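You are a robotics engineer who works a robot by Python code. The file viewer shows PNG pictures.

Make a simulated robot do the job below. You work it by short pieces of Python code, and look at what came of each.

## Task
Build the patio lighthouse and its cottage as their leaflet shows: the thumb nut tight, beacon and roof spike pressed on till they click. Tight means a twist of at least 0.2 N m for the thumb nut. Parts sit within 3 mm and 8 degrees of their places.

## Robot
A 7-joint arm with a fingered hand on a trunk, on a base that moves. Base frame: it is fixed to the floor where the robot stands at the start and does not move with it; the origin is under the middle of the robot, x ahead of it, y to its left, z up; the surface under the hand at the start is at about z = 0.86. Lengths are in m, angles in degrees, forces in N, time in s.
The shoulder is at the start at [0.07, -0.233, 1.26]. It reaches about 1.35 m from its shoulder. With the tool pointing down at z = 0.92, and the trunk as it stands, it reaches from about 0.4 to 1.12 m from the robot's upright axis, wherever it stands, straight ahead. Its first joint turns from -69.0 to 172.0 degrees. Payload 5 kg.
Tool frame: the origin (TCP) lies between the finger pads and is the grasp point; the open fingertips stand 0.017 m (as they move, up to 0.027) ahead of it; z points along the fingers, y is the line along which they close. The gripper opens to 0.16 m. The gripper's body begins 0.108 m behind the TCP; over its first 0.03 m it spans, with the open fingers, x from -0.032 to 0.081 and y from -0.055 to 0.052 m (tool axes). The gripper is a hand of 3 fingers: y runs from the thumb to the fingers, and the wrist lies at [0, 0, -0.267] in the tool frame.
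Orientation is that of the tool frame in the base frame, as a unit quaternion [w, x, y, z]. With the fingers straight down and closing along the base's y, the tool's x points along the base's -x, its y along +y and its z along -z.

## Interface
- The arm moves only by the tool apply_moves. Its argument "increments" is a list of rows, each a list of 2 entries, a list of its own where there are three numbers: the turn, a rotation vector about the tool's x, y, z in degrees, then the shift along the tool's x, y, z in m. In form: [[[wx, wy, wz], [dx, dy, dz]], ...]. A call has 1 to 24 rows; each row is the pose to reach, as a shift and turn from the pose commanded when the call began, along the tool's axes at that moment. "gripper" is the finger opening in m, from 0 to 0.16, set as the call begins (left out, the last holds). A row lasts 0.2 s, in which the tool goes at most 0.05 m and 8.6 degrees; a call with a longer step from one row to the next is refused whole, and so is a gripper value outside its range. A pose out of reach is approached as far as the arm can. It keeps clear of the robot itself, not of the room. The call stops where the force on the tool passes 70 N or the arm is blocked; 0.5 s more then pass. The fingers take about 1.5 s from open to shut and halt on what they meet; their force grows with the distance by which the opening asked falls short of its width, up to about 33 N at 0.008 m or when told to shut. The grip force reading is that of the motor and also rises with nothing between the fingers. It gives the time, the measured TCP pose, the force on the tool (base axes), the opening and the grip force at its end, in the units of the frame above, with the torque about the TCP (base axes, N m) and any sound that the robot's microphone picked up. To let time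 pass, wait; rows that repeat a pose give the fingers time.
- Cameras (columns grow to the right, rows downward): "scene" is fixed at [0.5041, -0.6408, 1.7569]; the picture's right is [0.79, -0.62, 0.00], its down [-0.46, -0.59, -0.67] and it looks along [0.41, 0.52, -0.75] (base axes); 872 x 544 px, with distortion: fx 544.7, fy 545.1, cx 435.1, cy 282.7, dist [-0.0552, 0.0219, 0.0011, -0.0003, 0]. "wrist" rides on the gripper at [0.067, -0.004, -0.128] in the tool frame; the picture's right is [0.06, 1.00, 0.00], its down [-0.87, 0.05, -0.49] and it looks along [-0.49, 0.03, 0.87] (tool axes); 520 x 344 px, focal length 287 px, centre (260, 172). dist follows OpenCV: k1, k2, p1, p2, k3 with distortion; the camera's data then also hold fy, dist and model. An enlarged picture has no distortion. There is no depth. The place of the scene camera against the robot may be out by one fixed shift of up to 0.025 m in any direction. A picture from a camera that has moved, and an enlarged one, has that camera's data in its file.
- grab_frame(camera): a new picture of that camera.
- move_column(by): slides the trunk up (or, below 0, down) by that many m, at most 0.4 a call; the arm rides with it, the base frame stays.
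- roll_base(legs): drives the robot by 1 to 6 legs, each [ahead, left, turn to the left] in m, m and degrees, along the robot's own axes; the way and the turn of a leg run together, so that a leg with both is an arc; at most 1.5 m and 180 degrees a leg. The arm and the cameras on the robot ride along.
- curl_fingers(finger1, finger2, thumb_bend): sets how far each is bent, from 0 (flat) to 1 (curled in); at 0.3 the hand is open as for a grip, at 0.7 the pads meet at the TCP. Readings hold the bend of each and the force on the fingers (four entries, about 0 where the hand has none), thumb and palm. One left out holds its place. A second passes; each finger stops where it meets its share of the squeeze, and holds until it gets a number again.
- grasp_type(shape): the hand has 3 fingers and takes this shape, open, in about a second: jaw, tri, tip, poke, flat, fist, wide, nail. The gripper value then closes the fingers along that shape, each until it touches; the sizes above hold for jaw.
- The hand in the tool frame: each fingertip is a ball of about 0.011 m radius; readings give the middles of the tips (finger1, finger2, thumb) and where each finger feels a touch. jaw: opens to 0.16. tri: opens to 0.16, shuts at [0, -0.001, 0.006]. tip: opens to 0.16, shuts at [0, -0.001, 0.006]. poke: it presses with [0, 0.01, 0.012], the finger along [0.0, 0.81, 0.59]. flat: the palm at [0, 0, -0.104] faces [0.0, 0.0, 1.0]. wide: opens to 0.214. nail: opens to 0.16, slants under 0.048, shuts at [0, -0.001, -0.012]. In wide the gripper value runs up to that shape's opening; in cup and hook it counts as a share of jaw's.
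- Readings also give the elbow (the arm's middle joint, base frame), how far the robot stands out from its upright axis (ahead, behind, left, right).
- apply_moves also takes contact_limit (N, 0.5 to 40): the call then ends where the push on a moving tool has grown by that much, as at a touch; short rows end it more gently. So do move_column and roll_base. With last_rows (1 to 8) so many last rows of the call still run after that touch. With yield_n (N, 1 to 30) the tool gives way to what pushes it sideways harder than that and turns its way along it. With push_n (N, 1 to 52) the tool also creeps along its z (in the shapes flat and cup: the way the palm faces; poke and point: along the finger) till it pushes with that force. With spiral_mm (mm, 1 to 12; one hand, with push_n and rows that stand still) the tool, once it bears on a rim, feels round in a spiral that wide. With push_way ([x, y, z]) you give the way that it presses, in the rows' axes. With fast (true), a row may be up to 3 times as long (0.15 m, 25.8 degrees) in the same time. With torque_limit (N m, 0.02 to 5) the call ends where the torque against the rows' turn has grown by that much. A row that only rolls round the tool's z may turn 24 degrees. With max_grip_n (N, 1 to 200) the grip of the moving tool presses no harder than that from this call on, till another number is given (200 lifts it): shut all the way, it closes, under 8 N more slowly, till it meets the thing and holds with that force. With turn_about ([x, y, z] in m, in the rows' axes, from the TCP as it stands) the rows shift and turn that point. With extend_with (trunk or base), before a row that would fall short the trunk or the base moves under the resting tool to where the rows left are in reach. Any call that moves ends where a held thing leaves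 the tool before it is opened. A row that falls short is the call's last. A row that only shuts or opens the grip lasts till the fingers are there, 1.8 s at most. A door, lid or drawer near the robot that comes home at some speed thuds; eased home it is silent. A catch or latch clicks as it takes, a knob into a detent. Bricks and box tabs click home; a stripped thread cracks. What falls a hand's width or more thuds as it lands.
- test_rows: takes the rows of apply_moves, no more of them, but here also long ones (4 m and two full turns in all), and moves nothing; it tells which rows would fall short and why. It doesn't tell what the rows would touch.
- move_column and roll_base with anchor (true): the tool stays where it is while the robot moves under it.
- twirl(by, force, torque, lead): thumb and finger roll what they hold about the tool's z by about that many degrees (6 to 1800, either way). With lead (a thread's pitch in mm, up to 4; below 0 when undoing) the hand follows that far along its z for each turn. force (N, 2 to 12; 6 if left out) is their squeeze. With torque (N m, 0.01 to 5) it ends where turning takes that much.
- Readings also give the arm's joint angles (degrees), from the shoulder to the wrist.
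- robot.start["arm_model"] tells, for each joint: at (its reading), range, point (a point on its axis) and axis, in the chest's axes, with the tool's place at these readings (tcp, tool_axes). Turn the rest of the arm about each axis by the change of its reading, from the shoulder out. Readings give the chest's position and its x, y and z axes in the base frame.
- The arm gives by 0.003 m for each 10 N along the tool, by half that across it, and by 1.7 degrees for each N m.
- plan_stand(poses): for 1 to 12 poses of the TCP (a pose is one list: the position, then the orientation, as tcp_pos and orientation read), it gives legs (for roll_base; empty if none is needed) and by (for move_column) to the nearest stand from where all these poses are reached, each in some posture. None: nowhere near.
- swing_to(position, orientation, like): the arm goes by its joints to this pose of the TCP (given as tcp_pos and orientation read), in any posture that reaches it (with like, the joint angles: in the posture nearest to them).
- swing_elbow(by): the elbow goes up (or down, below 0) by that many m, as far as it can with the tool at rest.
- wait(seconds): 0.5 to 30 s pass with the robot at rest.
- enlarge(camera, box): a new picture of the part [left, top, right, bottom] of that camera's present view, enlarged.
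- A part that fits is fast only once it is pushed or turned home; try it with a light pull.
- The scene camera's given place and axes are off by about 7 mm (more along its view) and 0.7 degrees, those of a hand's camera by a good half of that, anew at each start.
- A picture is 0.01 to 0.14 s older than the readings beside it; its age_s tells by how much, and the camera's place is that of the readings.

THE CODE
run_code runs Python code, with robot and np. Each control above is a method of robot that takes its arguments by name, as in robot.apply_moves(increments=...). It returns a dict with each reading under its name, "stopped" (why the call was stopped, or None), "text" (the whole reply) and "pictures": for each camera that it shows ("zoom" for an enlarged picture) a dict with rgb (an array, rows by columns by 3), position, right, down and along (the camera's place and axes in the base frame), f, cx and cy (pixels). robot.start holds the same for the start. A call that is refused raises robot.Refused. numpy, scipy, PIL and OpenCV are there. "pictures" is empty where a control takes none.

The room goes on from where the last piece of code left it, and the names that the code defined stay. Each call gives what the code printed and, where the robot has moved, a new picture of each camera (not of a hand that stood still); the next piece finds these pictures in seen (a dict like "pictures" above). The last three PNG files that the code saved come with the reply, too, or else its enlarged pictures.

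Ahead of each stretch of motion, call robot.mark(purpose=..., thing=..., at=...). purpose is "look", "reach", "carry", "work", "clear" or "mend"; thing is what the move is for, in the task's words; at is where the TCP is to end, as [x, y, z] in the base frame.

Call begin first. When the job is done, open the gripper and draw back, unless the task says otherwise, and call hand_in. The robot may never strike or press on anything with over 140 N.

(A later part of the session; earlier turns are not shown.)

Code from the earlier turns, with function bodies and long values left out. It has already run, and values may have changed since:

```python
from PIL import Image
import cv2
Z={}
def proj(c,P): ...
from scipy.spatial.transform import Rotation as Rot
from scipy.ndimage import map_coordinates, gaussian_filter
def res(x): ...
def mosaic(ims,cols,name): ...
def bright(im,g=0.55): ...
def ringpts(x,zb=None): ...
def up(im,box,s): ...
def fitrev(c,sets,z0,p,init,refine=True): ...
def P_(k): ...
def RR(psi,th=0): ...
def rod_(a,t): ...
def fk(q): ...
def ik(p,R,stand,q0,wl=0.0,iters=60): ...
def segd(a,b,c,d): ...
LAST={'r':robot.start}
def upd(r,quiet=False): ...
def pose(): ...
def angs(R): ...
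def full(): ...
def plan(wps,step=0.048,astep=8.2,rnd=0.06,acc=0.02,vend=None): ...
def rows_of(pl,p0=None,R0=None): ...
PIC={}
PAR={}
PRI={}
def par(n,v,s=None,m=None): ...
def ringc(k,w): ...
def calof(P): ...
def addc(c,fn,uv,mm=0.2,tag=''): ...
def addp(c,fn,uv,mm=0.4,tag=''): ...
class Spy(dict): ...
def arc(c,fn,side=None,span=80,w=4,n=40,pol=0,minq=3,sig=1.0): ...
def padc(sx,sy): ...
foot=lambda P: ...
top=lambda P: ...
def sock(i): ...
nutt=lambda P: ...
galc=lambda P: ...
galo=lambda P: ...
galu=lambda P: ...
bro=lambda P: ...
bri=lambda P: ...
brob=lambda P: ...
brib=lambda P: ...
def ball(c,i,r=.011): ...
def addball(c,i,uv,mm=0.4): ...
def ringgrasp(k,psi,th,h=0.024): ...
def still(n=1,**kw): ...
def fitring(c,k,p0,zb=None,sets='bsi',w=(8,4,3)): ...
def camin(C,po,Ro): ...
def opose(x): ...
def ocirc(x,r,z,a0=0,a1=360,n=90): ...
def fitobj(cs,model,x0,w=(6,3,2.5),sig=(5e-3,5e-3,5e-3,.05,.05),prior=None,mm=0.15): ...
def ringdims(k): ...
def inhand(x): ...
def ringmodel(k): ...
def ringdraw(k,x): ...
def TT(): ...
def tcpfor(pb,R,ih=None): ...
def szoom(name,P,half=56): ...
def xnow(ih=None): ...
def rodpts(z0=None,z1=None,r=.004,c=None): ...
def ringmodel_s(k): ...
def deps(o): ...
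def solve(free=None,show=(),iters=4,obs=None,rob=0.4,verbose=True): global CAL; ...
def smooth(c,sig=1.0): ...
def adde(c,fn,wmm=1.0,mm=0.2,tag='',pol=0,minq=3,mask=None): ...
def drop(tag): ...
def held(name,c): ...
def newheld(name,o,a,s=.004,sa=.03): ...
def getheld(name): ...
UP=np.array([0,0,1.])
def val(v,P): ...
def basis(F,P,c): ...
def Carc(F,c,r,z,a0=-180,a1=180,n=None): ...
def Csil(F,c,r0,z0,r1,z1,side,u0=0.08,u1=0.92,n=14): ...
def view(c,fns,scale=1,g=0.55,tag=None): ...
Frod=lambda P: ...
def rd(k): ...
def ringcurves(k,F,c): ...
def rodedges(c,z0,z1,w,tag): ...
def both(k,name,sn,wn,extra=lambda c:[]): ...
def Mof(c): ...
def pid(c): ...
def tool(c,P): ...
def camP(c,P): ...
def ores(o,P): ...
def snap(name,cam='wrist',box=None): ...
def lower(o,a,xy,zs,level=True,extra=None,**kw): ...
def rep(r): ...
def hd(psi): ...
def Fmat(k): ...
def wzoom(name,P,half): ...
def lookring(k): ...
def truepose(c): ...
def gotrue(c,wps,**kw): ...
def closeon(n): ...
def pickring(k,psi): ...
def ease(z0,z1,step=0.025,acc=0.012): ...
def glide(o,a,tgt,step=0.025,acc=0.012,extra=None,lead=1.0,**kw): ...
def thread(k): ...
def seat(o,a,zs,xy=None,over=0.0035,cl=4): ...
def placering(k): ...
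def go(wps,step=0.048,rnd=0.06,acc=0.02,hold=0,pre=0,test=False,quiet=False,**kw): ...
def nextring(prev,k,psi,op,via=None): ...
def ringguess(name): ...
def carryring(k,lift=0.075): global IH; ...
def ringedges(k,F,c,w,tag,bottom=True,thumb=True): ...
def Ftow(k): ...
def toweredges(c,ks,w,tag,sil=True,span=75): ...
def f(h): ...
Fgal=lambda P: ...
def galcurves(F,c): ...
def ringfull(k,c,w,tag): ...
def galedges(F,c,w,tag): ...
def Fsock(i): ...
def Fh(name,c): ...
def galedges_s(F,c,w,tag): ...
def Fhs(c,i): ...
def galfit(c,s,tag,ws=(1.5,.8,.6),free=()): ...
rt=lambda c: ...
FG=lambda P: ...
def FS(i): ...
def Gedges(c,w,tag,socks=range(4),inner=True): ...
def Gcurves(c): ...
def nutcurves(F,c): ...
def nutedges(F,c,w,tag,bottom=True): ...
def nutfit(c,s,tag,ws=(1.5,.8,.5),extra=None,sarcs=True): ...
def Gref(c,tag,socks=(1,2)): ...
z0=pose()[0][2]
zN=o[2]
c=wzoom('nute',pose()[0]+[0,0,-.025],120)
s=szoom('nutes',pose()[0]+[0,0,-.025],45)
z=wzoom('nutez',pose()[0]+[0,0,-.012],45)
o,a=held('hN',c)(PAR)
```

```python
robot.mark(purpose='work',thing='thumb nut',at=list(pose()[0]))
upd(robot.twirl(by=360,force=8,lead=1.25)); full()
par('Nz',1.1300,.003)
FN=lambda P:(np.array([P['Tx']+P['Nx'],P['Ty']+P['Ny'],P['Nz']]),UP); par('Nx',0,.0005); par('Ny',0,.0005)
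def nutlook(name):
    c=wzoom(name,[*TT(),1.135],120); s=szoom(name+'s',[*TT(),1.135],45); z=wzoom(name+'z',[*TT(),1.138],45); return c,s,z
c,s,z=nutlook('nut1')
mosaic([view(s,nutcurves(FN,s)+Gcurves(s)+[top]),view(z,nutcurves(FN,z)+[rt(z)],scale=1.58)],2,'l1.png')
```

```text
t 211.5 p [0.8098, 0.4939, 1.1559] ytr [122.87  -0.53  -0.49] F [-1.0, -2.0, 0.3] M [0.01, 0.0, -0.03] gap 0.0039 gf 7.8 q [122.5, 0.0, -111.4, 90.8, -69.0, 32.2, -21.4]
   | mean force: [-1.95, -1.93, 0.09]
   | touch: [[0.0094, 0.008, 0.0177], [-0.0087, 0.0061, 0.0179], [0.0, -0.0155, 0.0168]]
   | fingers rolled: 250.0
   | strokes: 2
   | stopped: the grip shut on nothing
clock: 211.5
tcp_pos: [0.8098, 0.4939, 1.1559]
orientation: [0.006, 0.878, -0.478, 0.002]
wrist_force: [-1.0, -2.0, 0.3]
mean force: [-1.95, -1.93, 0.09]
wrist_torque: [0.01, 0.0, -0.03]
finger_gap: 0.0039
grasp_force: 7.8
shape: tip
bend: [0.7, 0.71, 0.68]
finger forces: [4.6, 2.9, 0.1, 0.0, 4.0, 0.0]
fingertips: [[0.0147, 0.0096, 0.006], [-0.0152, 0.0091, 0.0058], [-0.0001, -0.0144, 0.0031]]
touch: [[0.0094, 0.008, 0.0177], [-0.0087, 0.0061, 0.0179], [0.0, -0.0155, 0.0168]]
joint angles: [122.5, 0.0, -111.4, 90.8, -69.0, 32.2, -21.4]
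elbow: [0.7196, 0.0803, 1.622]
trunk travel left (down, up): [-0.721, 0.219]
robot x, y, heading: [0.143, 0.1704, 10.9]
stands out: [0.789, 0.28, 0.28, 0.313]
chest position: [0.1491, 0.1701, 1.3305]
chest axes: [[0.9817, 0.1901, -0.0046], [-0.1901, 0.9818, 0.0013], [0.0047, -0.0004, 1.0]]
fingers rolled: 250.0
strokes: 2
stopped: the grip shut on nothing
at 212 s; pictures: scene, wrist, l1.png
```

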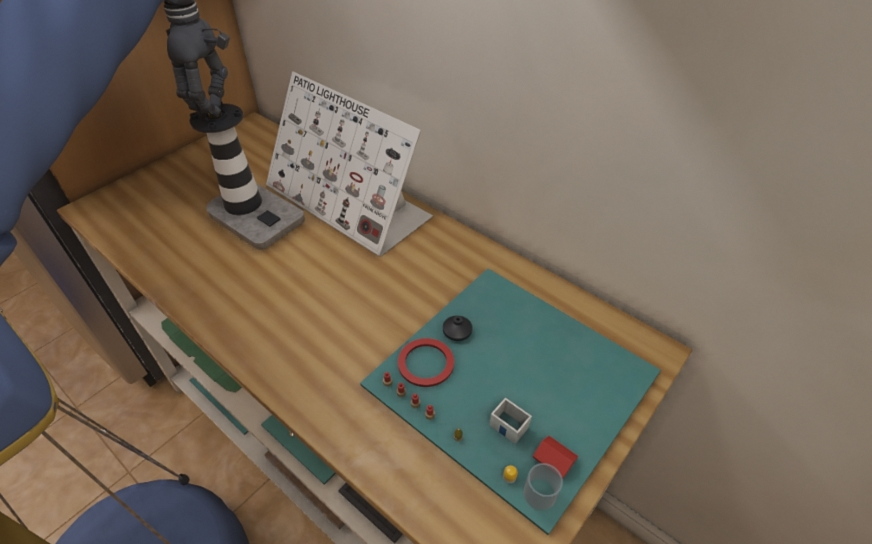

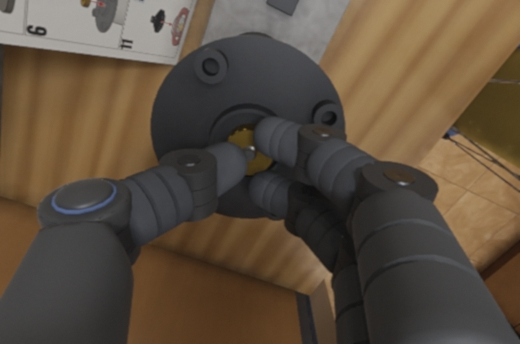

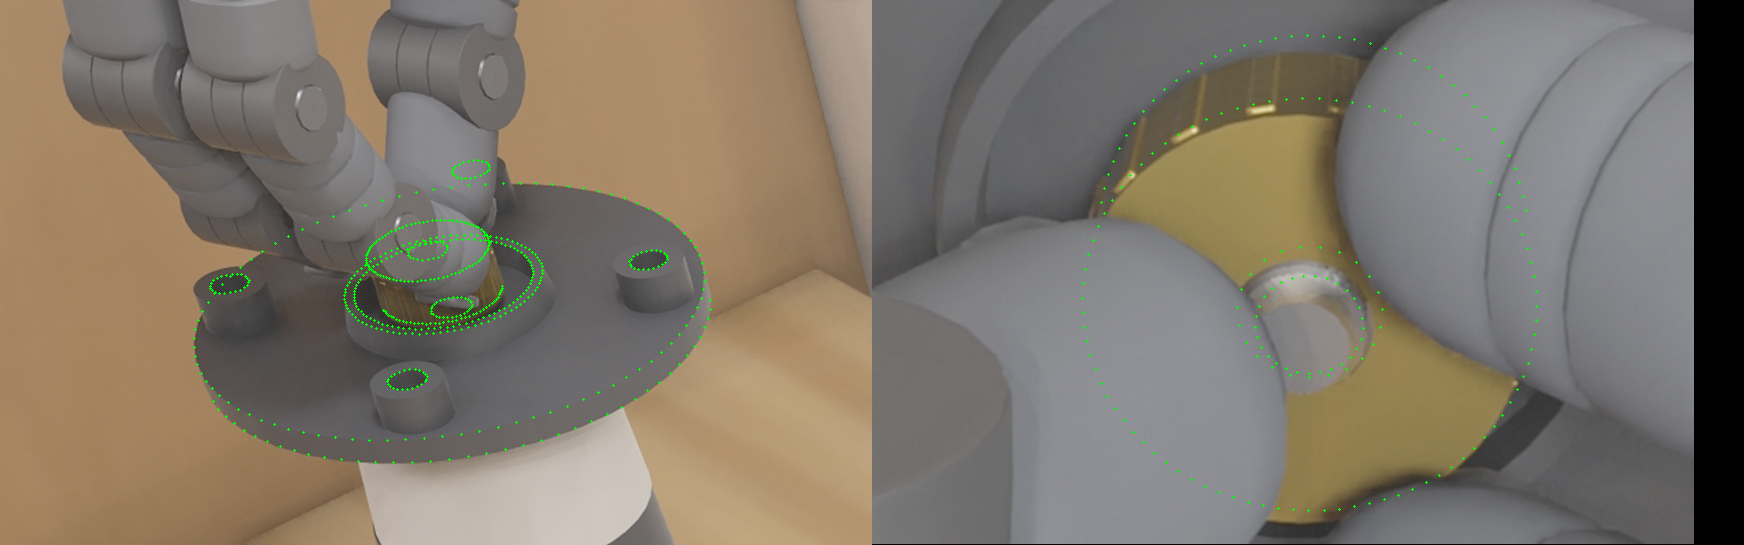

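```python
def nutmeasure(name,ws=(1.5,.8,.5)):
    c,s,z=PIC[name],PIC[name+'s'],PIC[name+'z']
    for w in ws:
        drop('Nm')
        for i,f in enumerate([Carc(FN,z,'nutr','nuth',-10,55),Carc(FN,z,'nutr','nuth',170,235),Carc(FN,z,'nutr',0,-10,55)]): adde(z,f,w,tag='Nm%d'%i,minq=2)
        for i,f in enumerate([Carc(FG,c,'galr',0,-70,70),Carc(FG,c,'gir','gih',-20,70),Carc(FG,c,'gii','gih',-20,70)]): adde(c,f,w,tag='NmG%d'%i,minq=2)
        for i in (0,1,2,3): adde(s,Carc(FS(i),s,'sockr',0,n=24),w,tag='NmS',minq=2)
        adde(s,Carc(FG,s,'galr',lambda P:-P['galt'],-80,80),w,tag='NmS')
        solve(free=['N',pid(c)],show=['N',pid(c)] if w==ws[-1] else (),verbose=w==ws[-1])
    p,R=tool(c,PAR); print('nut bottom above plate mm',1e3*(PAR['Nz']-PAR['Gz']),'rod in tool',R.T@(np.array([*TT(),PAR['Nz']+PAR['nuth']])-p))
    return [view(s,nutcurves(FN,s)+Gcurves(s)+[top]),view(z,nutcurves(FN,z)+[rt(z)],scale=1.58)]
mosaic(nutmeasure('nut1'),2,'l1.png')
```

```text
bad: 
Nz=1.1312(0.8) Nx=-0.0001(0.2) Ny=0.0011(0.3) q41_0=-0.0001(0.2) q41_1=0.0004(0.2) q41_2=0.0005(0.5) q41_3=0.0001(1.2) q41_4=-0.0000(1.2) q41_5=0.0000(1.2)
nut bottom above plate mm 5.059181927181022 rod in tool [ 0.0031 -0.002   0.0145]
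at 212 s; pictures: l1.png
```

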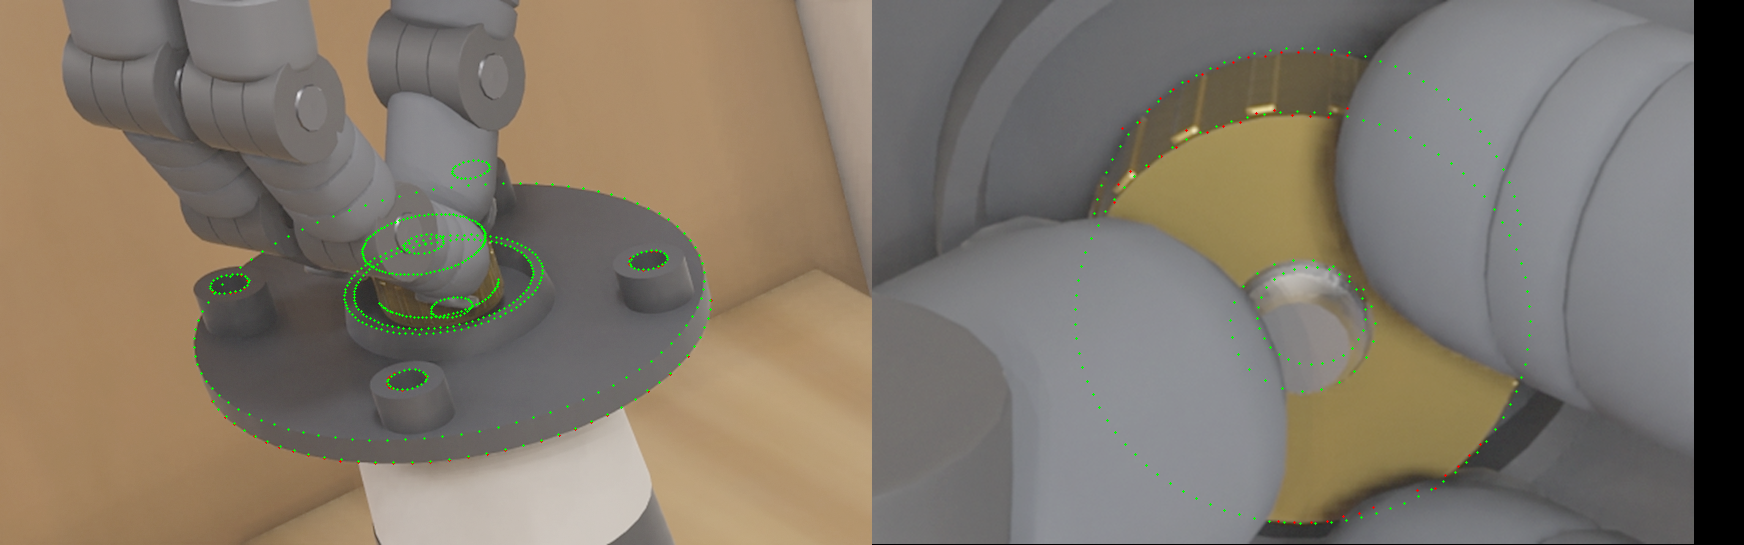

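```python
drop('Nm'); drop('hN')
c,s,z=PIC['nut1'],PIC['nut1s'],PIC['nut1z']
par('Nx',0,.0002); par('Ny',0,.0002); par('Nz',1.129,.003)
for i in range(3): PRI[pid(c)+str(i)]=(0,.001)
addp(z,top,np.array([1302-872,346])/1.58,0.15,'Ntop')
for w in (2,.8,.5):
    drop('Nm')
    for i,f in enumerate([Carc(FN,z,'nutr','nuth',-10,55),Carc(FN,z,'nutr','nuth',170,235)]): adde(z,f,w,tag='Nm%d'%i,minq=2)
    for i,f in enumerate([Carc(FN,s,'nutr',0,-75,-30),Carc(FN,s,'nutr',0,40,80)]): adde(s,f,min(w,1),tag='Nms%d'%i,minq=2)
    solve(free=['N',pid(c)],show=['N',pid(c)] if w<.6 else (),verbose=w<.6)
p,R=tool(c,PAR); print('nut bottom above plate mm',1e3*(PAR['Nz']-PAR['Gz']),'rod in tool',R.T@(np.array([*TT(),PAR['Nz']+PAR['nuth']])-p),p)
mosaic([up(view(s,nutcurves(FN,s)),(280,170,620,382),2.56),view(z,nutcurves(FN,z)+[rt(z)],scale=1.58),view(c,Gcurves(c),scale=1.58)],2,'l1.png')
```

```text
bad: 
Nz=1.1288(0.2) Nx=-0.0000(0.1) Ny=0.0001(0.2) q41_0=0.0003(0.2) q41_1=-0.0011(0.3) q41_2=-0.0006(0.7) q41_3=-0.0000(1.2) q41_4=0.0000(1.2) q41_5=0.0000(1.2)
nut bottom above plate mm 2.7323820352052053 rod in tool [ 0.0016 -0.0025  0.0157] [0.8083 0.493  1.1553]
Traceback (most recent call last):
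  File "code69", line 13, in <module>
    mosaic([up(view(s,nutcurves(FN,s)),(280,170,620,382),2.56),view(z,nutcurves(FN,z)+[rt(z)],scale=1.58),view(c,Gcurves(c),scale=1.58)],2,'l1.png')
    ~~~~~~^^^^^^^^^^^^^^^^^^^^^^^^^^^^^^^^^^^^^^^^^^^^^^^^^^^^^^^^^^^^^^^^^^^^^^^^^^^^^^^^^^^^^^^^^^^^^^^^^^^^^^^^^^^^^^^^^^^^^^^^^^^^^^^^^^^^^^^^^^
  File "code9", line 38, in mosaic
    for i,im in enumerate(ims): M[(i//cols)*h:(i//cols)*h+im.shape[0],(i%cols)*w:(i%cols)*w+im.shape[1]]=im
                                ~^^^^^^^^^^^^^^^^^^^^^^^^^^^^^^^^^^^^^^^^^^^^^^^^^^^^^^^^^^^^^^^^^^^^^^^
ValueError: could not broadcast input array from shape (544,822,3) into shape (543,822,3)
at 212 s; pictures: none, as the robot has not moved
```

```python
def mosaic(ims,cols,name):
    h=max(i.shape[0] for i in ims); w=max(i.shape[1] for i in ims); rows=(len(ims)+cols-1)//cols
    M=np.zeros((rows*h,cols*w,3),np.uint8)
    for i,im in enumerate(ims): M[(i//cols)*h:(i//cols)*h+im.shape[0],(i%cols)*w:(i%cols)*w+im.shape[1]]=im
    Image.fromarray(M).save(name)
mosaic([up(view(s,nutcurves(FN,s)),(280,170,620,382),2.56),view(z,nutcurves(FN,z)+[rt(z)],scale=1.58),view(c,Gcurves(c),scale=1.58)],2,'l2.png')
```

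```text
at 212 s; pictures: l2.png
```

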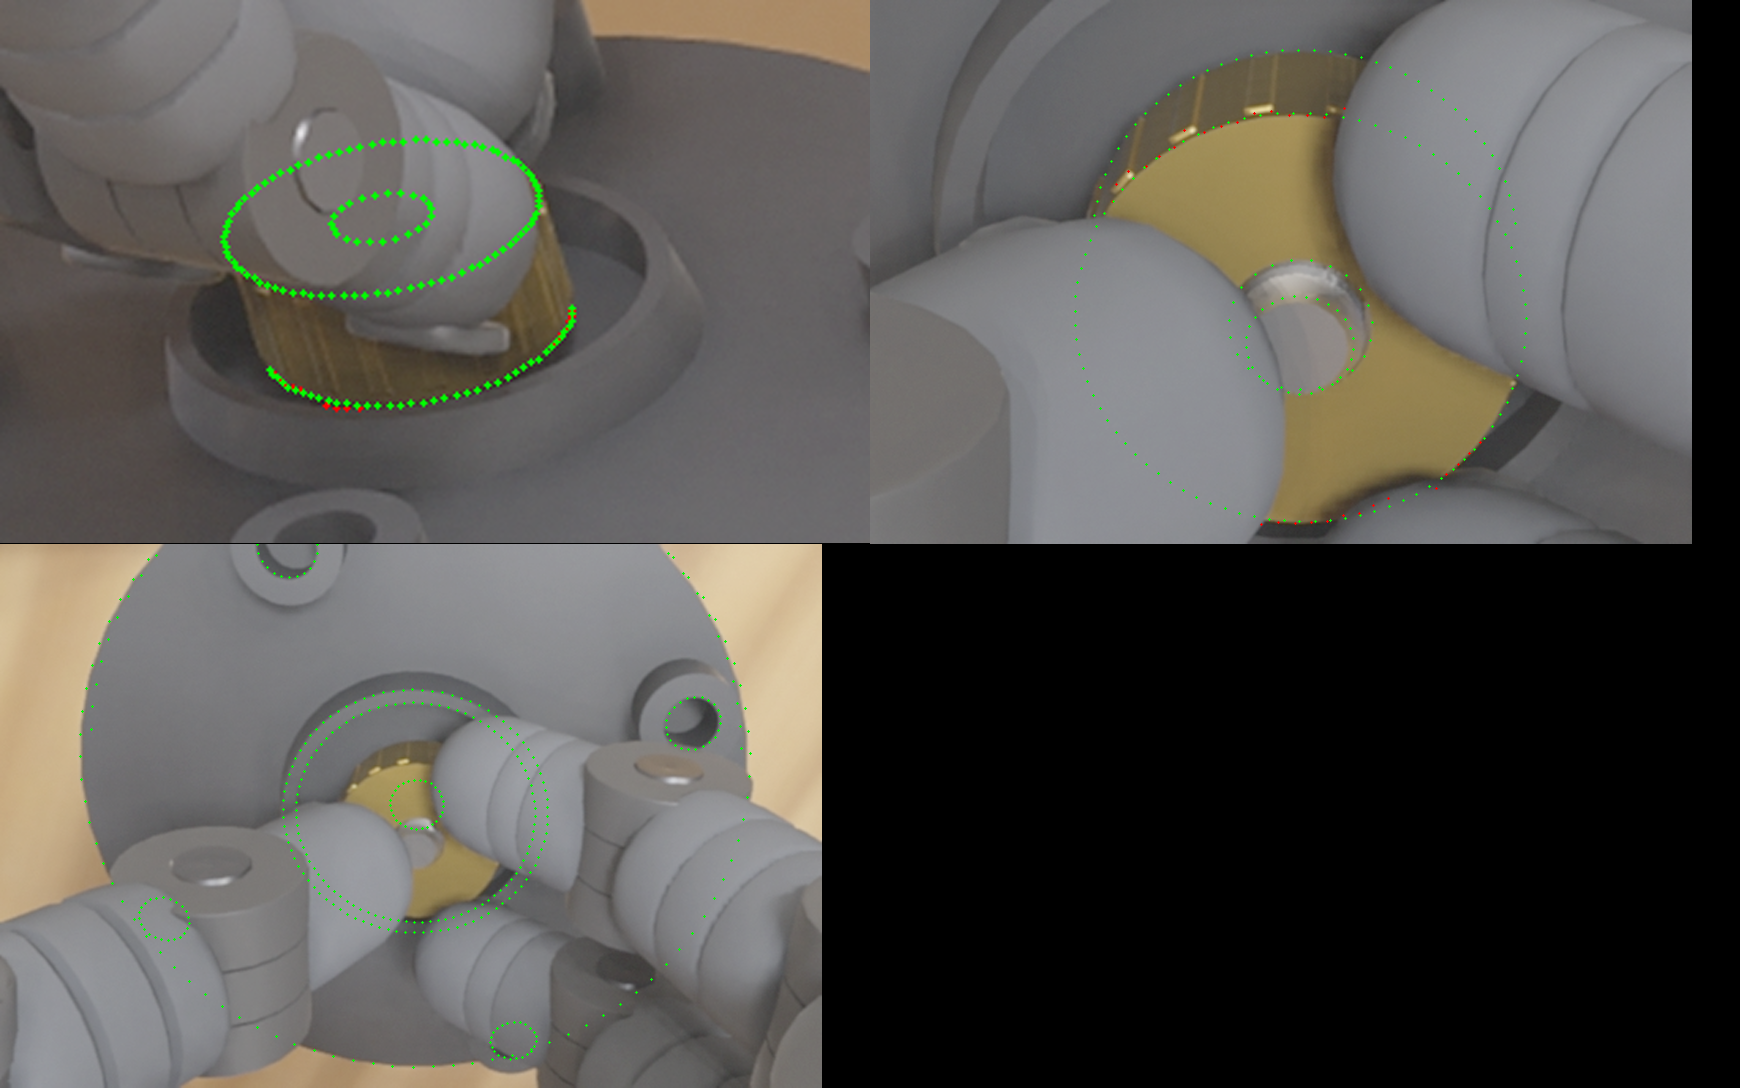

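```python
def turn(deg,about,step=22,acc=8,dz=0.0,**kw):
    A=ease(0,deg,step,acc); rows=[[[0,0,float(x)],[0,0,float(dz*x/deg)]] for x in A]
    t=robot.test_rows(increments=[[r[0],[0,0,0]] for r in rows])['text']
    if not t.startswith('every row'): raise ValueError(t)
    r=upd(robot.apply_moves(increments=rows,turn_about=[float(v) for v in about],**kw)); print(r['fingertips'],r['finger forces']); return r
print([l for l in LAST['r']['text'].split('\n') if 'allow' in l])
turn(184,[0.0016,-0.0025,0.0157],step=18,dz=0.0006,push_n=2,torque_limit=0.12)
def nutmeasure(name,guess=None):
    c,s,z=nutlook(name)
    if guess: par('Nz',guess,.002)
    drop('Nm'); drop('Ntop')
    for i in range(3): PRI[pid(c)+str(i)]=(0,.001)
    for w in (1.5,.8,.5):
        drop('Nm')
        for i,f in enumerate([Carc(FN,z,'nutr','nuth',-10,55),Carc(FN,z,'nutr','nuth',170,235),Carc(FN,z,'nutr',0,-10,55)]): adde(z,f,w,tag='Nm%d'%i,minq=2)
        adde(z,Carc(Frod,z,.0032,lambda P:P['rodz']-P['zb'],-150,30,20),min(w,.8),tag='Nmr',minq=2)
        solve(free=['N',pid(c)],show=['Nz',pid(c)] if w<.6 else (),verbose=w<.6)
    p,R=tool(c,PAR); ab=R.T@(np.array([*TT(),PAR['Nz']+PAR['nuth']])-p); print('nut bottom above plate mm',1e3*(PAR['Nz']-PAR['Gz']),'rod in tool',ab,p)
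    mosaic([view(s,nutcurves(FN,s)+[Carc(FS(i),s,'sockr',0,n=24) for i in range(4)]),view(z,nutcurves(FN,z)+[rt(z)],scale=1.58)],2,'l1.png'); return ab
ab=nutmeasure('nut2',1.1282)
```

```text
[]
t 214.9 p [0.815, 0.4944, 1.1553] ytr [-61.59   0.19   0.55] F [-0.7, 3.2, 0.6] M [0.08, -0.01, 0.0] gap 0.0036 gf 8.2 q [112.2, 2.2, -97.7, 87.6, -84.7, 22.5, 157.3]
   | touch: [[0.0097, 0.0074, 0.0184], [-0.0085, 0.0041, 0.0171], [0.0001, -0.018, 0.0177]]
[[0.0151, 0.0089, 0.0062], [-0.0151, 0.0069, 0.005], [0.0, -0.0149, 0.0042]] [6.6, 2.0, 0.0, 0.0, 5.3, 0.0]
bad: 
Nz=1.1280(0.6) q42_0=0.0006(0.2) q42_1=-0.0001(0.3) q42_2=0.0001(0.7) q42_3=0.0000(1.2) q42_4=0.0000(1.2) q42_5=0.0000(1.2)
nut bottom above plate mm 1.935375262952066 rod in tool [ 0.0014 -0.0044  0.0167] [0.8159 0.4939 1.1555]
at 215 s; pictures: scene, wrist, l1.png
```

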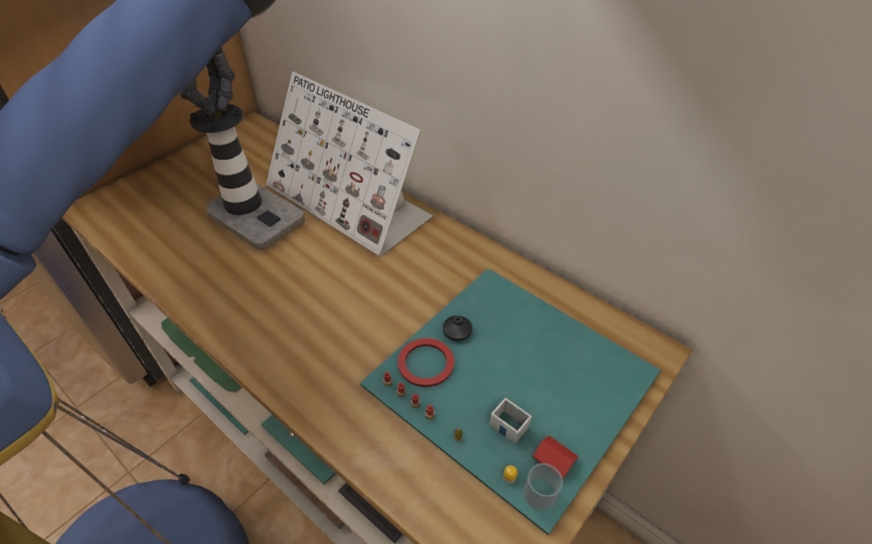

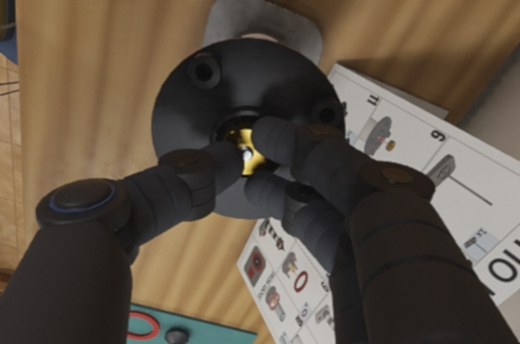

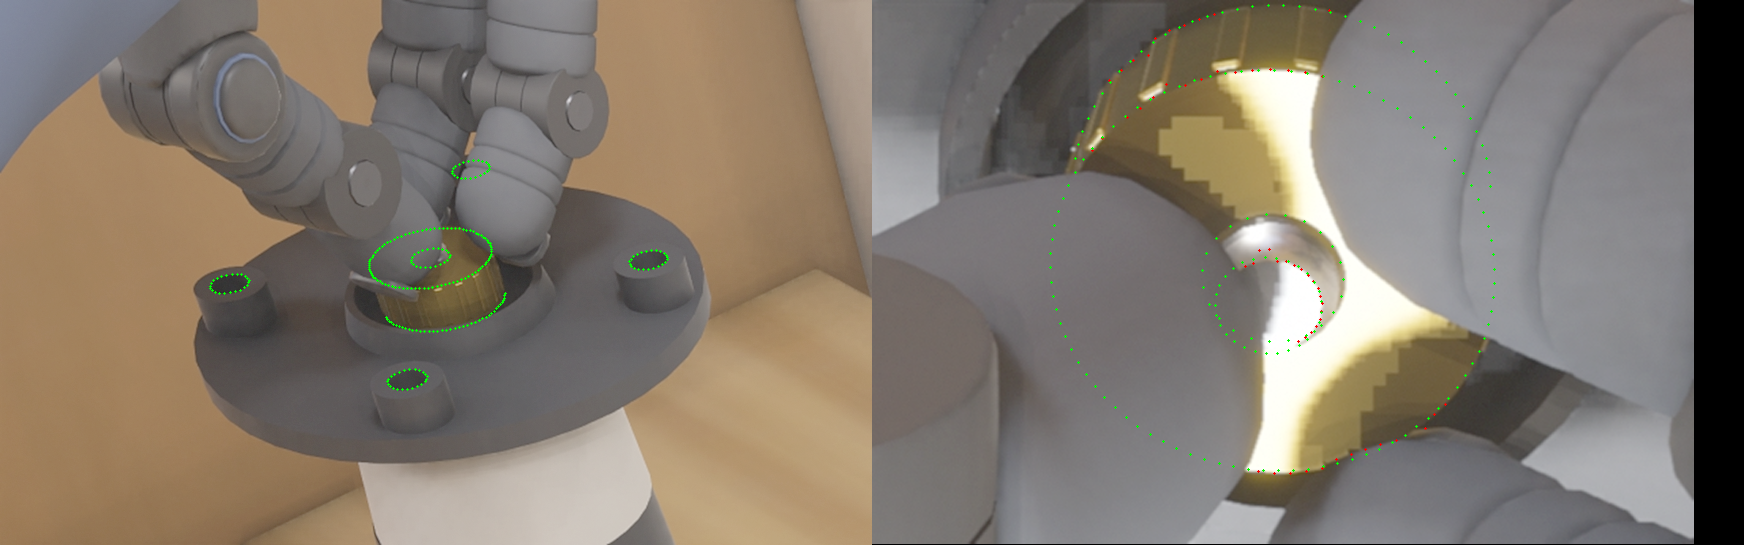

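```python
def windback(c,deg,ztcp,op=0.026):
    pt,Rt=tool(c,PAR); Rn=Rt@Rot.from_rotvec([0,0,np.radians(deg)]).as_matrix()
    tgt=np.array([*TT(),ztcp])-Rn@[0,-0.0012,0]-Rn[:,2]*[1,1,0]*0.015; d=tgt-pt
    A=ease(0,deg,23.5,12); rows=[[[0,0,0],[0,0,0]]]
    for x in A:
        u=x/deg; sh=d*[min(1,2*u),min(1,2*u),max(0,2*u-1)]; rows.append([[0,0,float(x)],[float(v) for v in Rt.T@sh]])
    t=robot.test_rows(increments=rows)['text']
    if not t.startswith('every row'): raise ValueError(t)
    r=upd(robot.apply_moves(increments=rows,gripper=op)); print(r['fingertips']); return r
robot.mark(purpose='work',thing='thumb nut',at=[*TT(),1.152])
windback(PIC['nut2'],-310,1.1522)
ab=nutmeasure('nut3',1.1281)
```

```text
t 219.5 p [0.8107, 0.4922, 1.152] ytr [-111.09    0.8    -0.15] F [-0.5, -0.1, -0.1] M [-0.05, -0.06, 0.02] gap 0.0265 gf 0.0 q [137.4, -8.0, -133.5, 94.8, -36.1, 43.2, -132.9]
[[0.015, 0.024, 0.008], [-0.0147, 0.0233, 0.0063], [0.0001, -0.0254, 0.0047]]
bad: 
Nz=1.1283(0.5) q43_0=0.0016(0.2) q43_1=-0.0006(0.3) q43_2=-0.0005(0.6) q43_3=0.0000(1.2) q43_4=-0.0000(1.2) q43_5=-0.0000(1.2)
nut bottom above plate mm 2.149500122159642 rod in tool [ 0.0017 -0.002   0.0125] [0.8125 0.4906 1.1516]
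at 219 s; pictures: scene, wrist, l1.png
```

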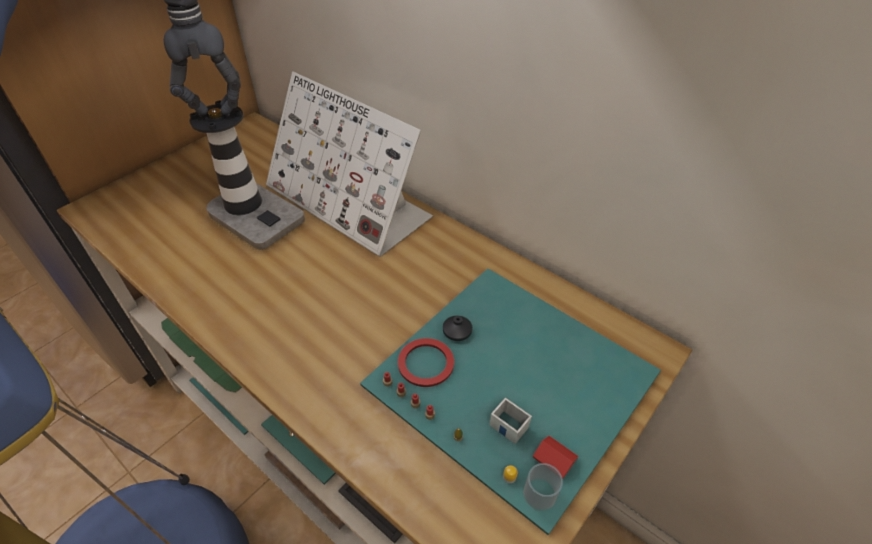

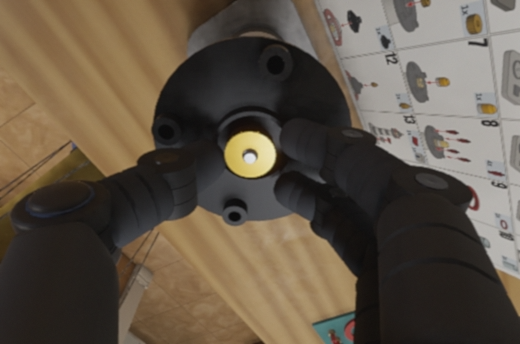

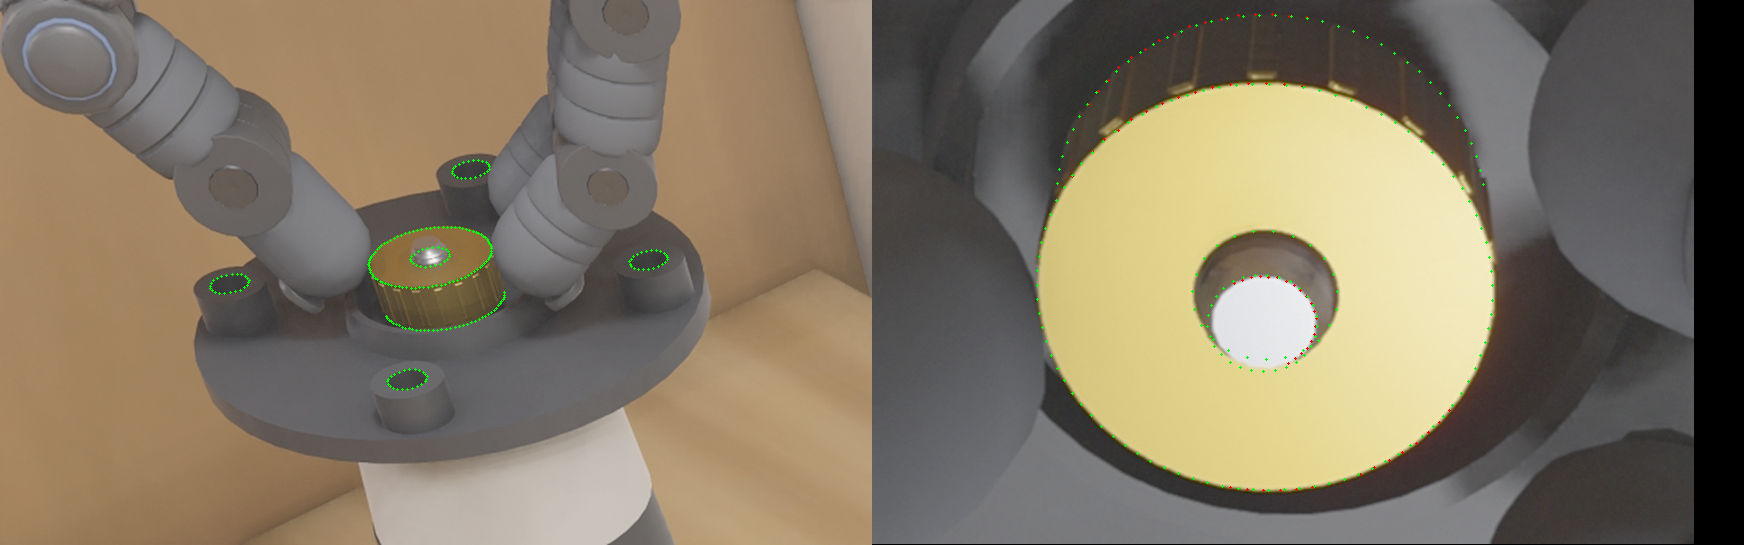

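```python
def regrip(sh,n=10,push=None):
    rows=[[[0,0,0],[float(v) for v in sh]]]*7
    r=upd(robot.apply_moves(increments=rows,gripper=0.0,max_grip_n=n)); print(r['fingertips'],r['finger forces']); return r
r=regrip([0.0014,-0.0005,-0.0008])
ab=nutmeasure('nut4',1.1283)
```

```text
t 221.4 p [0.8129, 0.4919, 1.1542] ytr [-111.35    0.7     0.2 ] F [0.4, -2.7, 1.3] M [-0.05, 0.0, 0.02] gap 0.0134 gf 7.9 q [136.6, -7.3, -132.3, 94.2, -38.1, 43.2, -133.9]
   | mean force: [0.22, -0.86, 0.89]
   | touch: [-, [-0.0088, 0.007, 0.0161], [-0.0006, -0.0142, 0.0133]]
[[0.015, 0.0155, 0.0056], [-0.0146, 0.0098, 0.0063], [0.0002, -0.0184, 0.0032]] [0.0, 2.7, 0.0, 0.1, 1.9, 0.0]
bad: 
Nz=1.1311(0.6) q44_0=0.0002(0.2) q44_1=-0.0005(0.3) q44_2=0.0002(0.7) q44_3=-0.0000(1.2) q44_4=-0.0000(1.2) q44_5=0.0000(1.2)
nut bottom above plate mm 4.971510077344865 rod in tool [ 0.0016 -0.0018  0.0123] [0.8125 0.4908 1.1542]
at 221 s; pictures: scene, wrist, l1.png
```

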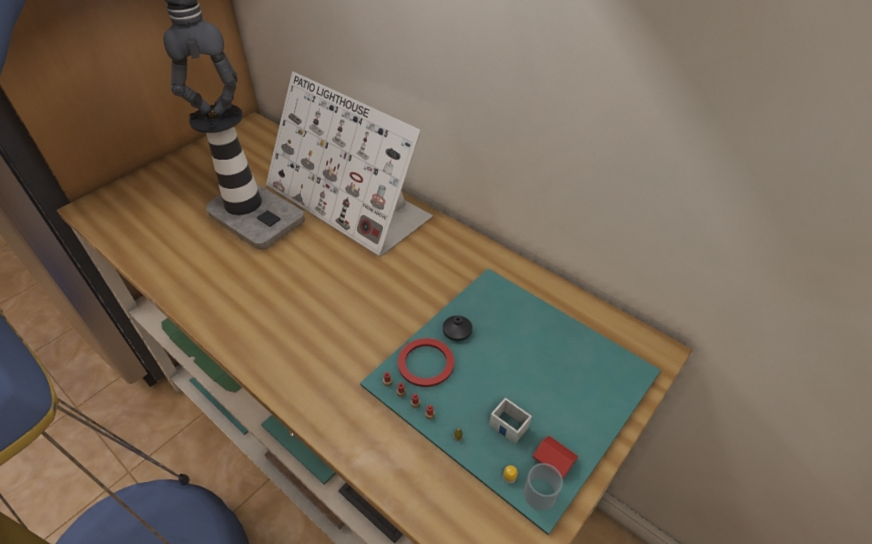

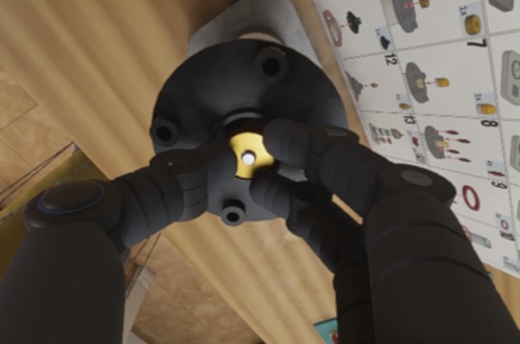

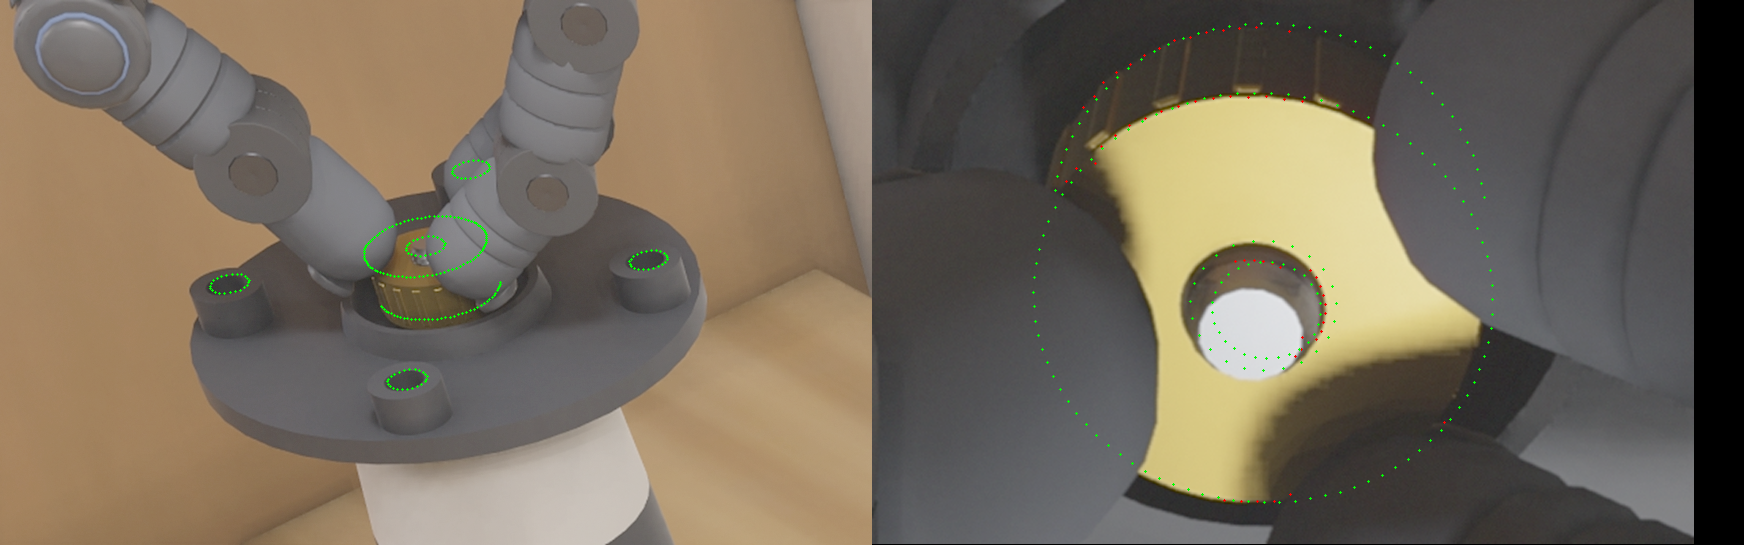

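```python
def nutmeasure(name,guess=None):
    c,s,z=nutlook(name)
    if guess: par('Nz',guess,.002)
    drop('Nm'); drop('Ntop')
    for i in range(3): PRI[pid(c)+str(i)]=(0,.001)
    # rod tip: the grey disc inside the brass
    im=z['rgb'].astype(float); u0,v0=proj(camP(z,PAR),np.array(top(PAR))); best=(-1e9,0,0); r0=0.0032*z['f']/np.linalg.norm(np.array(top(PAR))-z['position']); g=gaussian_filter(bright(z['rgb'],.6).astype(float),(1,1,0))
    a=np.linspace(0,2*np.pi,48,endpoint=False)
    for du in np.arange(-30,31,1.):
        for dv in np.arange(-30,31,1.):
            f=lambda r: g[np.clip(np.round(v0+dv+r*0.89*np.sin(a)).astype(int),0,343),np.clip(np.round(u0+du+r*np.cos(a)).astype(int),0,519)]
            sc=np.minimum(np.linalg.norm(f(r0+2.5)-f(r0-2.5),axis=1),25).sum()
            if sc>best[0]: best=(sc,du,dv)
    addp(z,top,[u0+best[1],v0+best[2]],0.15,'Ntop'); solve(free=[pid(c)],verbose=False)
    for w in (1.2,.8,.5):
        drop('Nm')
        for i,f in enumerate([Carc(FN,z,'nutr','nuth',-10,55),Carc(FN,z,'nutr','nuth',170,235)]): adde(z,f,w,tag='Nm%d'%i,minq=2)
        solve(free=['N',pid(c)],show=['Nz',pid(c)] if w<.6 else (),verbose=w<.6)
    p,R=tool(c,PAR); ab=R.T@(np.array([*TT(),PAR['Nz']+PAR['nuth']])-p); print('nut bottom above plate mm',1e3*(PAR['Nz']-PAR['Gz']),'rod in tool',ab,p)
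    mosaic([view(s,nutcurves(FN,s)+[Carc(FS(i),s,'sockr',0,n=24) for i in range(4)]),view(z,nutcurves(FN,z)+[rt(z)],scale=1.58)],2,'l1.png'); return ab
ab=nutmeasure('nut4',1.1283)
if abs(ab[0])<.003 and abs(ab[1])<.005:
    turn(285,ab,step=20,dz=0.001,push_n=3,torque_limit=0.12)
    ab=nutmeasure('nut5',1.1273)
```

```text
bad: 
Nz=1.1286(0.5) q44_0=0.0016(0.2) q44_1=0.0002(0.4) q44_2=-0.0005(0.7) q44_3=0.0000(1.2) q44_4=-0.0000(1.2) q44_5=-0.0000(1.2)
nut bottom above plate mm 2.445366028636098 rod in tool [ 0.0005 -0.0028  0.0141] [0.8138 0.4915 1.1535]
t 226.3 p [0.8143, 0.4959, 1.154] ytr [-36.11   0.14   0.44] F [6.3, -3.0, 3.0] M [-0.01, -0.1, 0.02] gap 0.0116 gf 9.7 q [111.9, 2.1, -97.3, 87.7, -84.9, 21.9, 132.3]
   | touch: [-, [-0.0089, 0.0034, 0.0159], [0.0046, -0.0143, 0.0144]]
[[0.015, 0.0116, 0.0032], [-0.0148, 0.0059, 0.004], [-0.0002, -0.0162, 0.0017]] [0.0, 6.1, 0.0, 0.0, 2.7, 0.0]
bad: 
Nz=1.1288(0.6) q45_0=0.0015(0.3) q45_1=-0.0008(0.3) q45_2=0.0006(0.7) q45_3=0.0000(1.2) q45_4=-0.0000(1.2) q45_5=-0.0000(1.2)
nut bottom above plate mm 2.7110140340675937 rod in tool [ 0.0026 -0.0039  0.0152] [0.8156 0.4945 1.1548]
at 226 s; pictures: scene, wrist, l1.png
```

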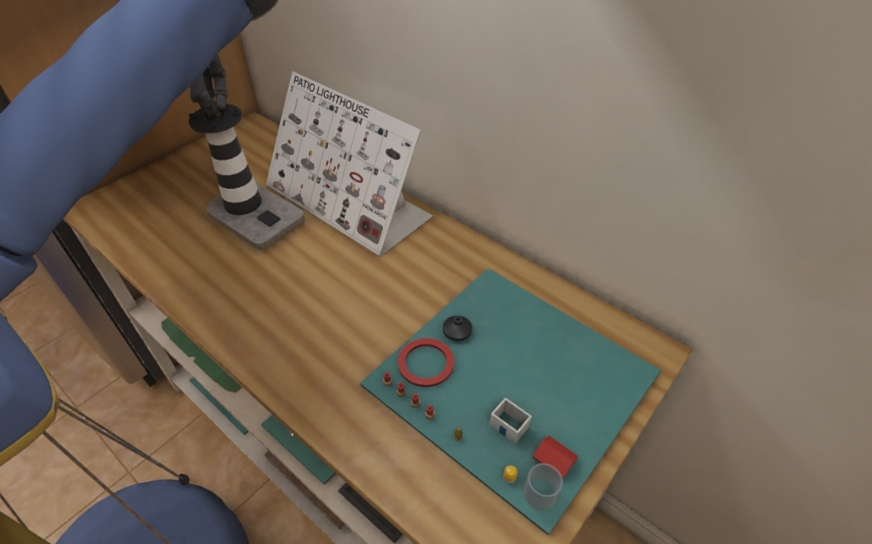

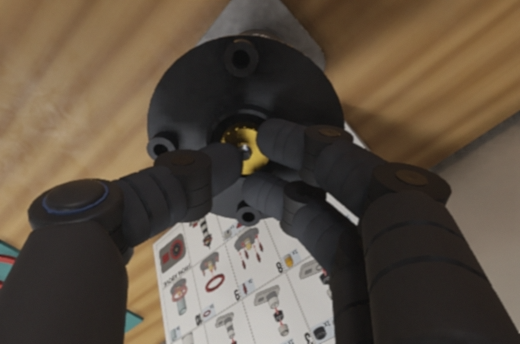

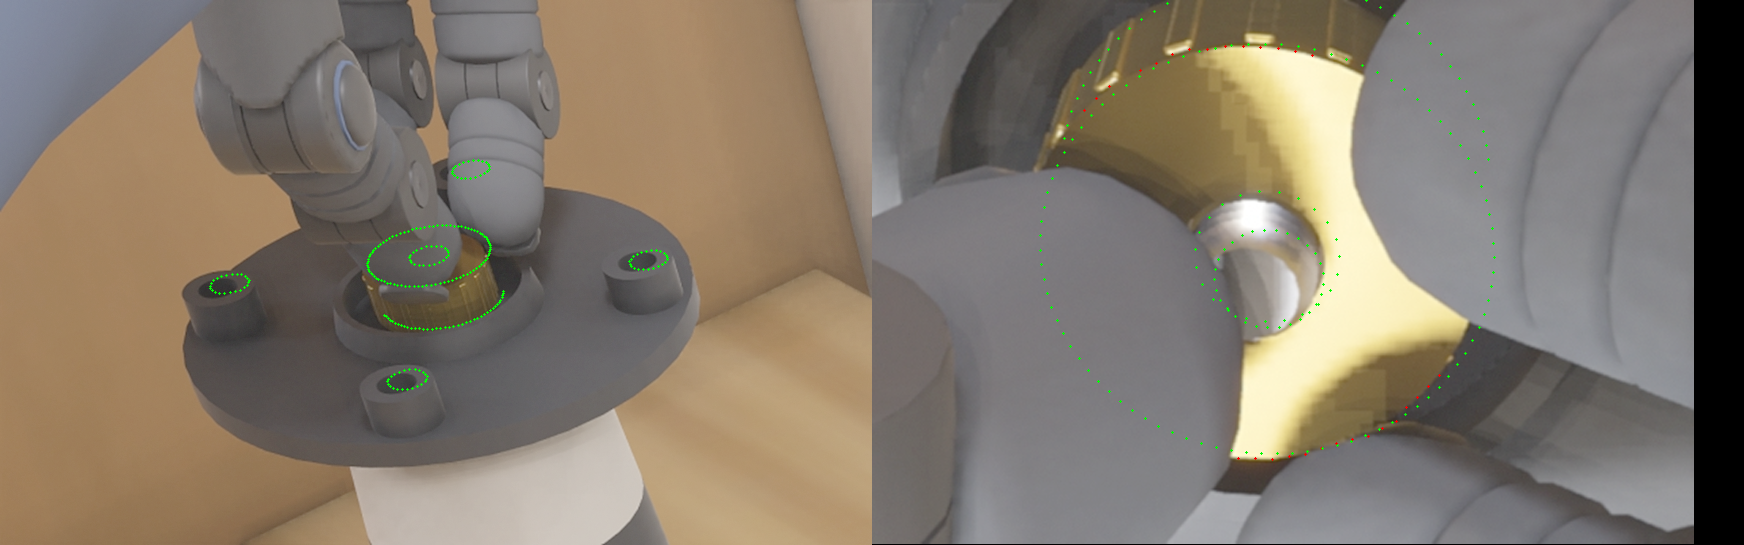

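```python
s=snap('basechk','scene',[200,172,310,250])
a=bright(Z['base']['rgb']); b=bright(s['rgb'])
mix=a.copy(); mix[...,0]=a.mean(2); mix[...,1]=b.mean(2); mix[...,2]=b.mean(2)
def shift_of(A,B,box):
    l,t,r,bb=box; ga=cv2.cvtColor(A,cv2.COLOR_RGB2GRAY).astype(np.float32); gb=cv2.cvtColor(B,cv2.COLOR_RGB2GRAY).astype(np.float32)
    m=cv2.matchTemplate(gb[t-20:bb+20,l-20:r+20],ga[t:bb,l:r],cv2.TM_CCOEFF_NORMED); m=cv2.resize(m,None,fx=8,fy=8,interpolation=cv2.INTER_CUBIC); y,x=np.unravel_index(m.argmax(),m.shape); return round((x+.5)/8-20.5,2),round((y+.5)/8-20.5,2)
for n,box in dict(pad=(440,255,630,395),left=(85,200,170,320),right=(720,250,810,380),front=(420,460,560,520)).items(): print(n,shift_of(a,b,box))
mosaic([b,mix],2,'l1.png')
```

```text
pad (np.float64(-0.69), np.float64(-0.56))
left (np.float64(-0.44), np.float64(2.44))
right (np.float64(-0.69), np.float64(-0.56))
front (np.float64(-0.56), np.float64(0.44))
at 226 s; pictures: l1.png
```

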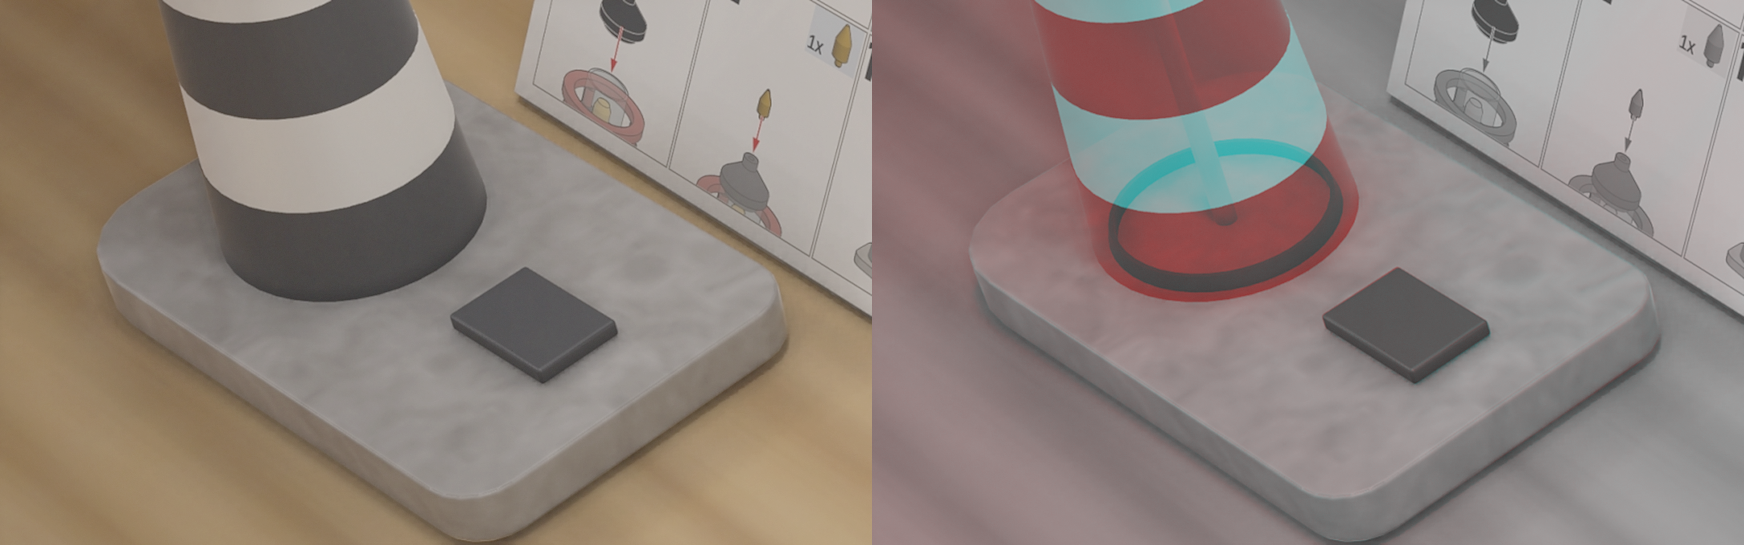

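```python
def windback(deg,ztcp,op=0.026,c=None,ty=0.0):
    pt,Rt=tool(c,PAR) if c is not None else pose()
    Rn=Rt@Rot.from_rotvec([0,0,np.radians(deg)]).as_matrix()
    tgt=np.array([*TT(),ztcp])-Rn@[0,ty,0]-Rn[:,2]*[1,1,0]*0.015; d=tgt-pt
    A=ease(0,deg,23.5,12); rows=[[[0,0,0],[0,0,0]]]
    for x in A:
        u=x/deg; sh=d*[min(1,2*u),min(1,2*u),max(0,2*u-1)]; rows.append([[0,0,float(x)],[float(v) for v in Rt.T@sh]])
    t=robot.test_rows(increments=rows)['text']
    if not t.startswith('every row'): raise ValueError(t)
    r=upd(robot.apply_moves(increments=rows,gripper=op)); print(r['fingertips']); return r
windback(-226,1.1528,ty=0.0005)
ab=nutmeasure('nut6',1.1273)
```

```text
t 230.4 p [0.8086, 0.4956, 1.1519] ytr [-170.36    0.39   -0.54] F [-0.2, 0.0, 0.2] M [-0.02, 0.01, 0.05] gap 0.0255 gf 0.0 q [135.1, -6.4, -129.8, 94.3, -41.8, 41.8, -76.2]
[[0.0156, 0.0235, 0.0058], [-0.0152, 0.0238, 0.0072], [0.0007, -0.0249, 0.0049]]
bad: 
Nz=1.1277(0.5) q46_0=0.0005(0.3) q46_1=-0.0015(0.2) q46_2=-0.0002(0.7) q46_3=0.0000(1.2) q46_4=-0.0000(1.2) q46_5=-0.0000(1.2)
nut bottom above plate mm 1.5853329966748486 rod in tool [0.0034 0.0007 0.0127] [0.8078 0.493  1.1512]
at 230 s; pictures: scene, wrist, l1.png
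```

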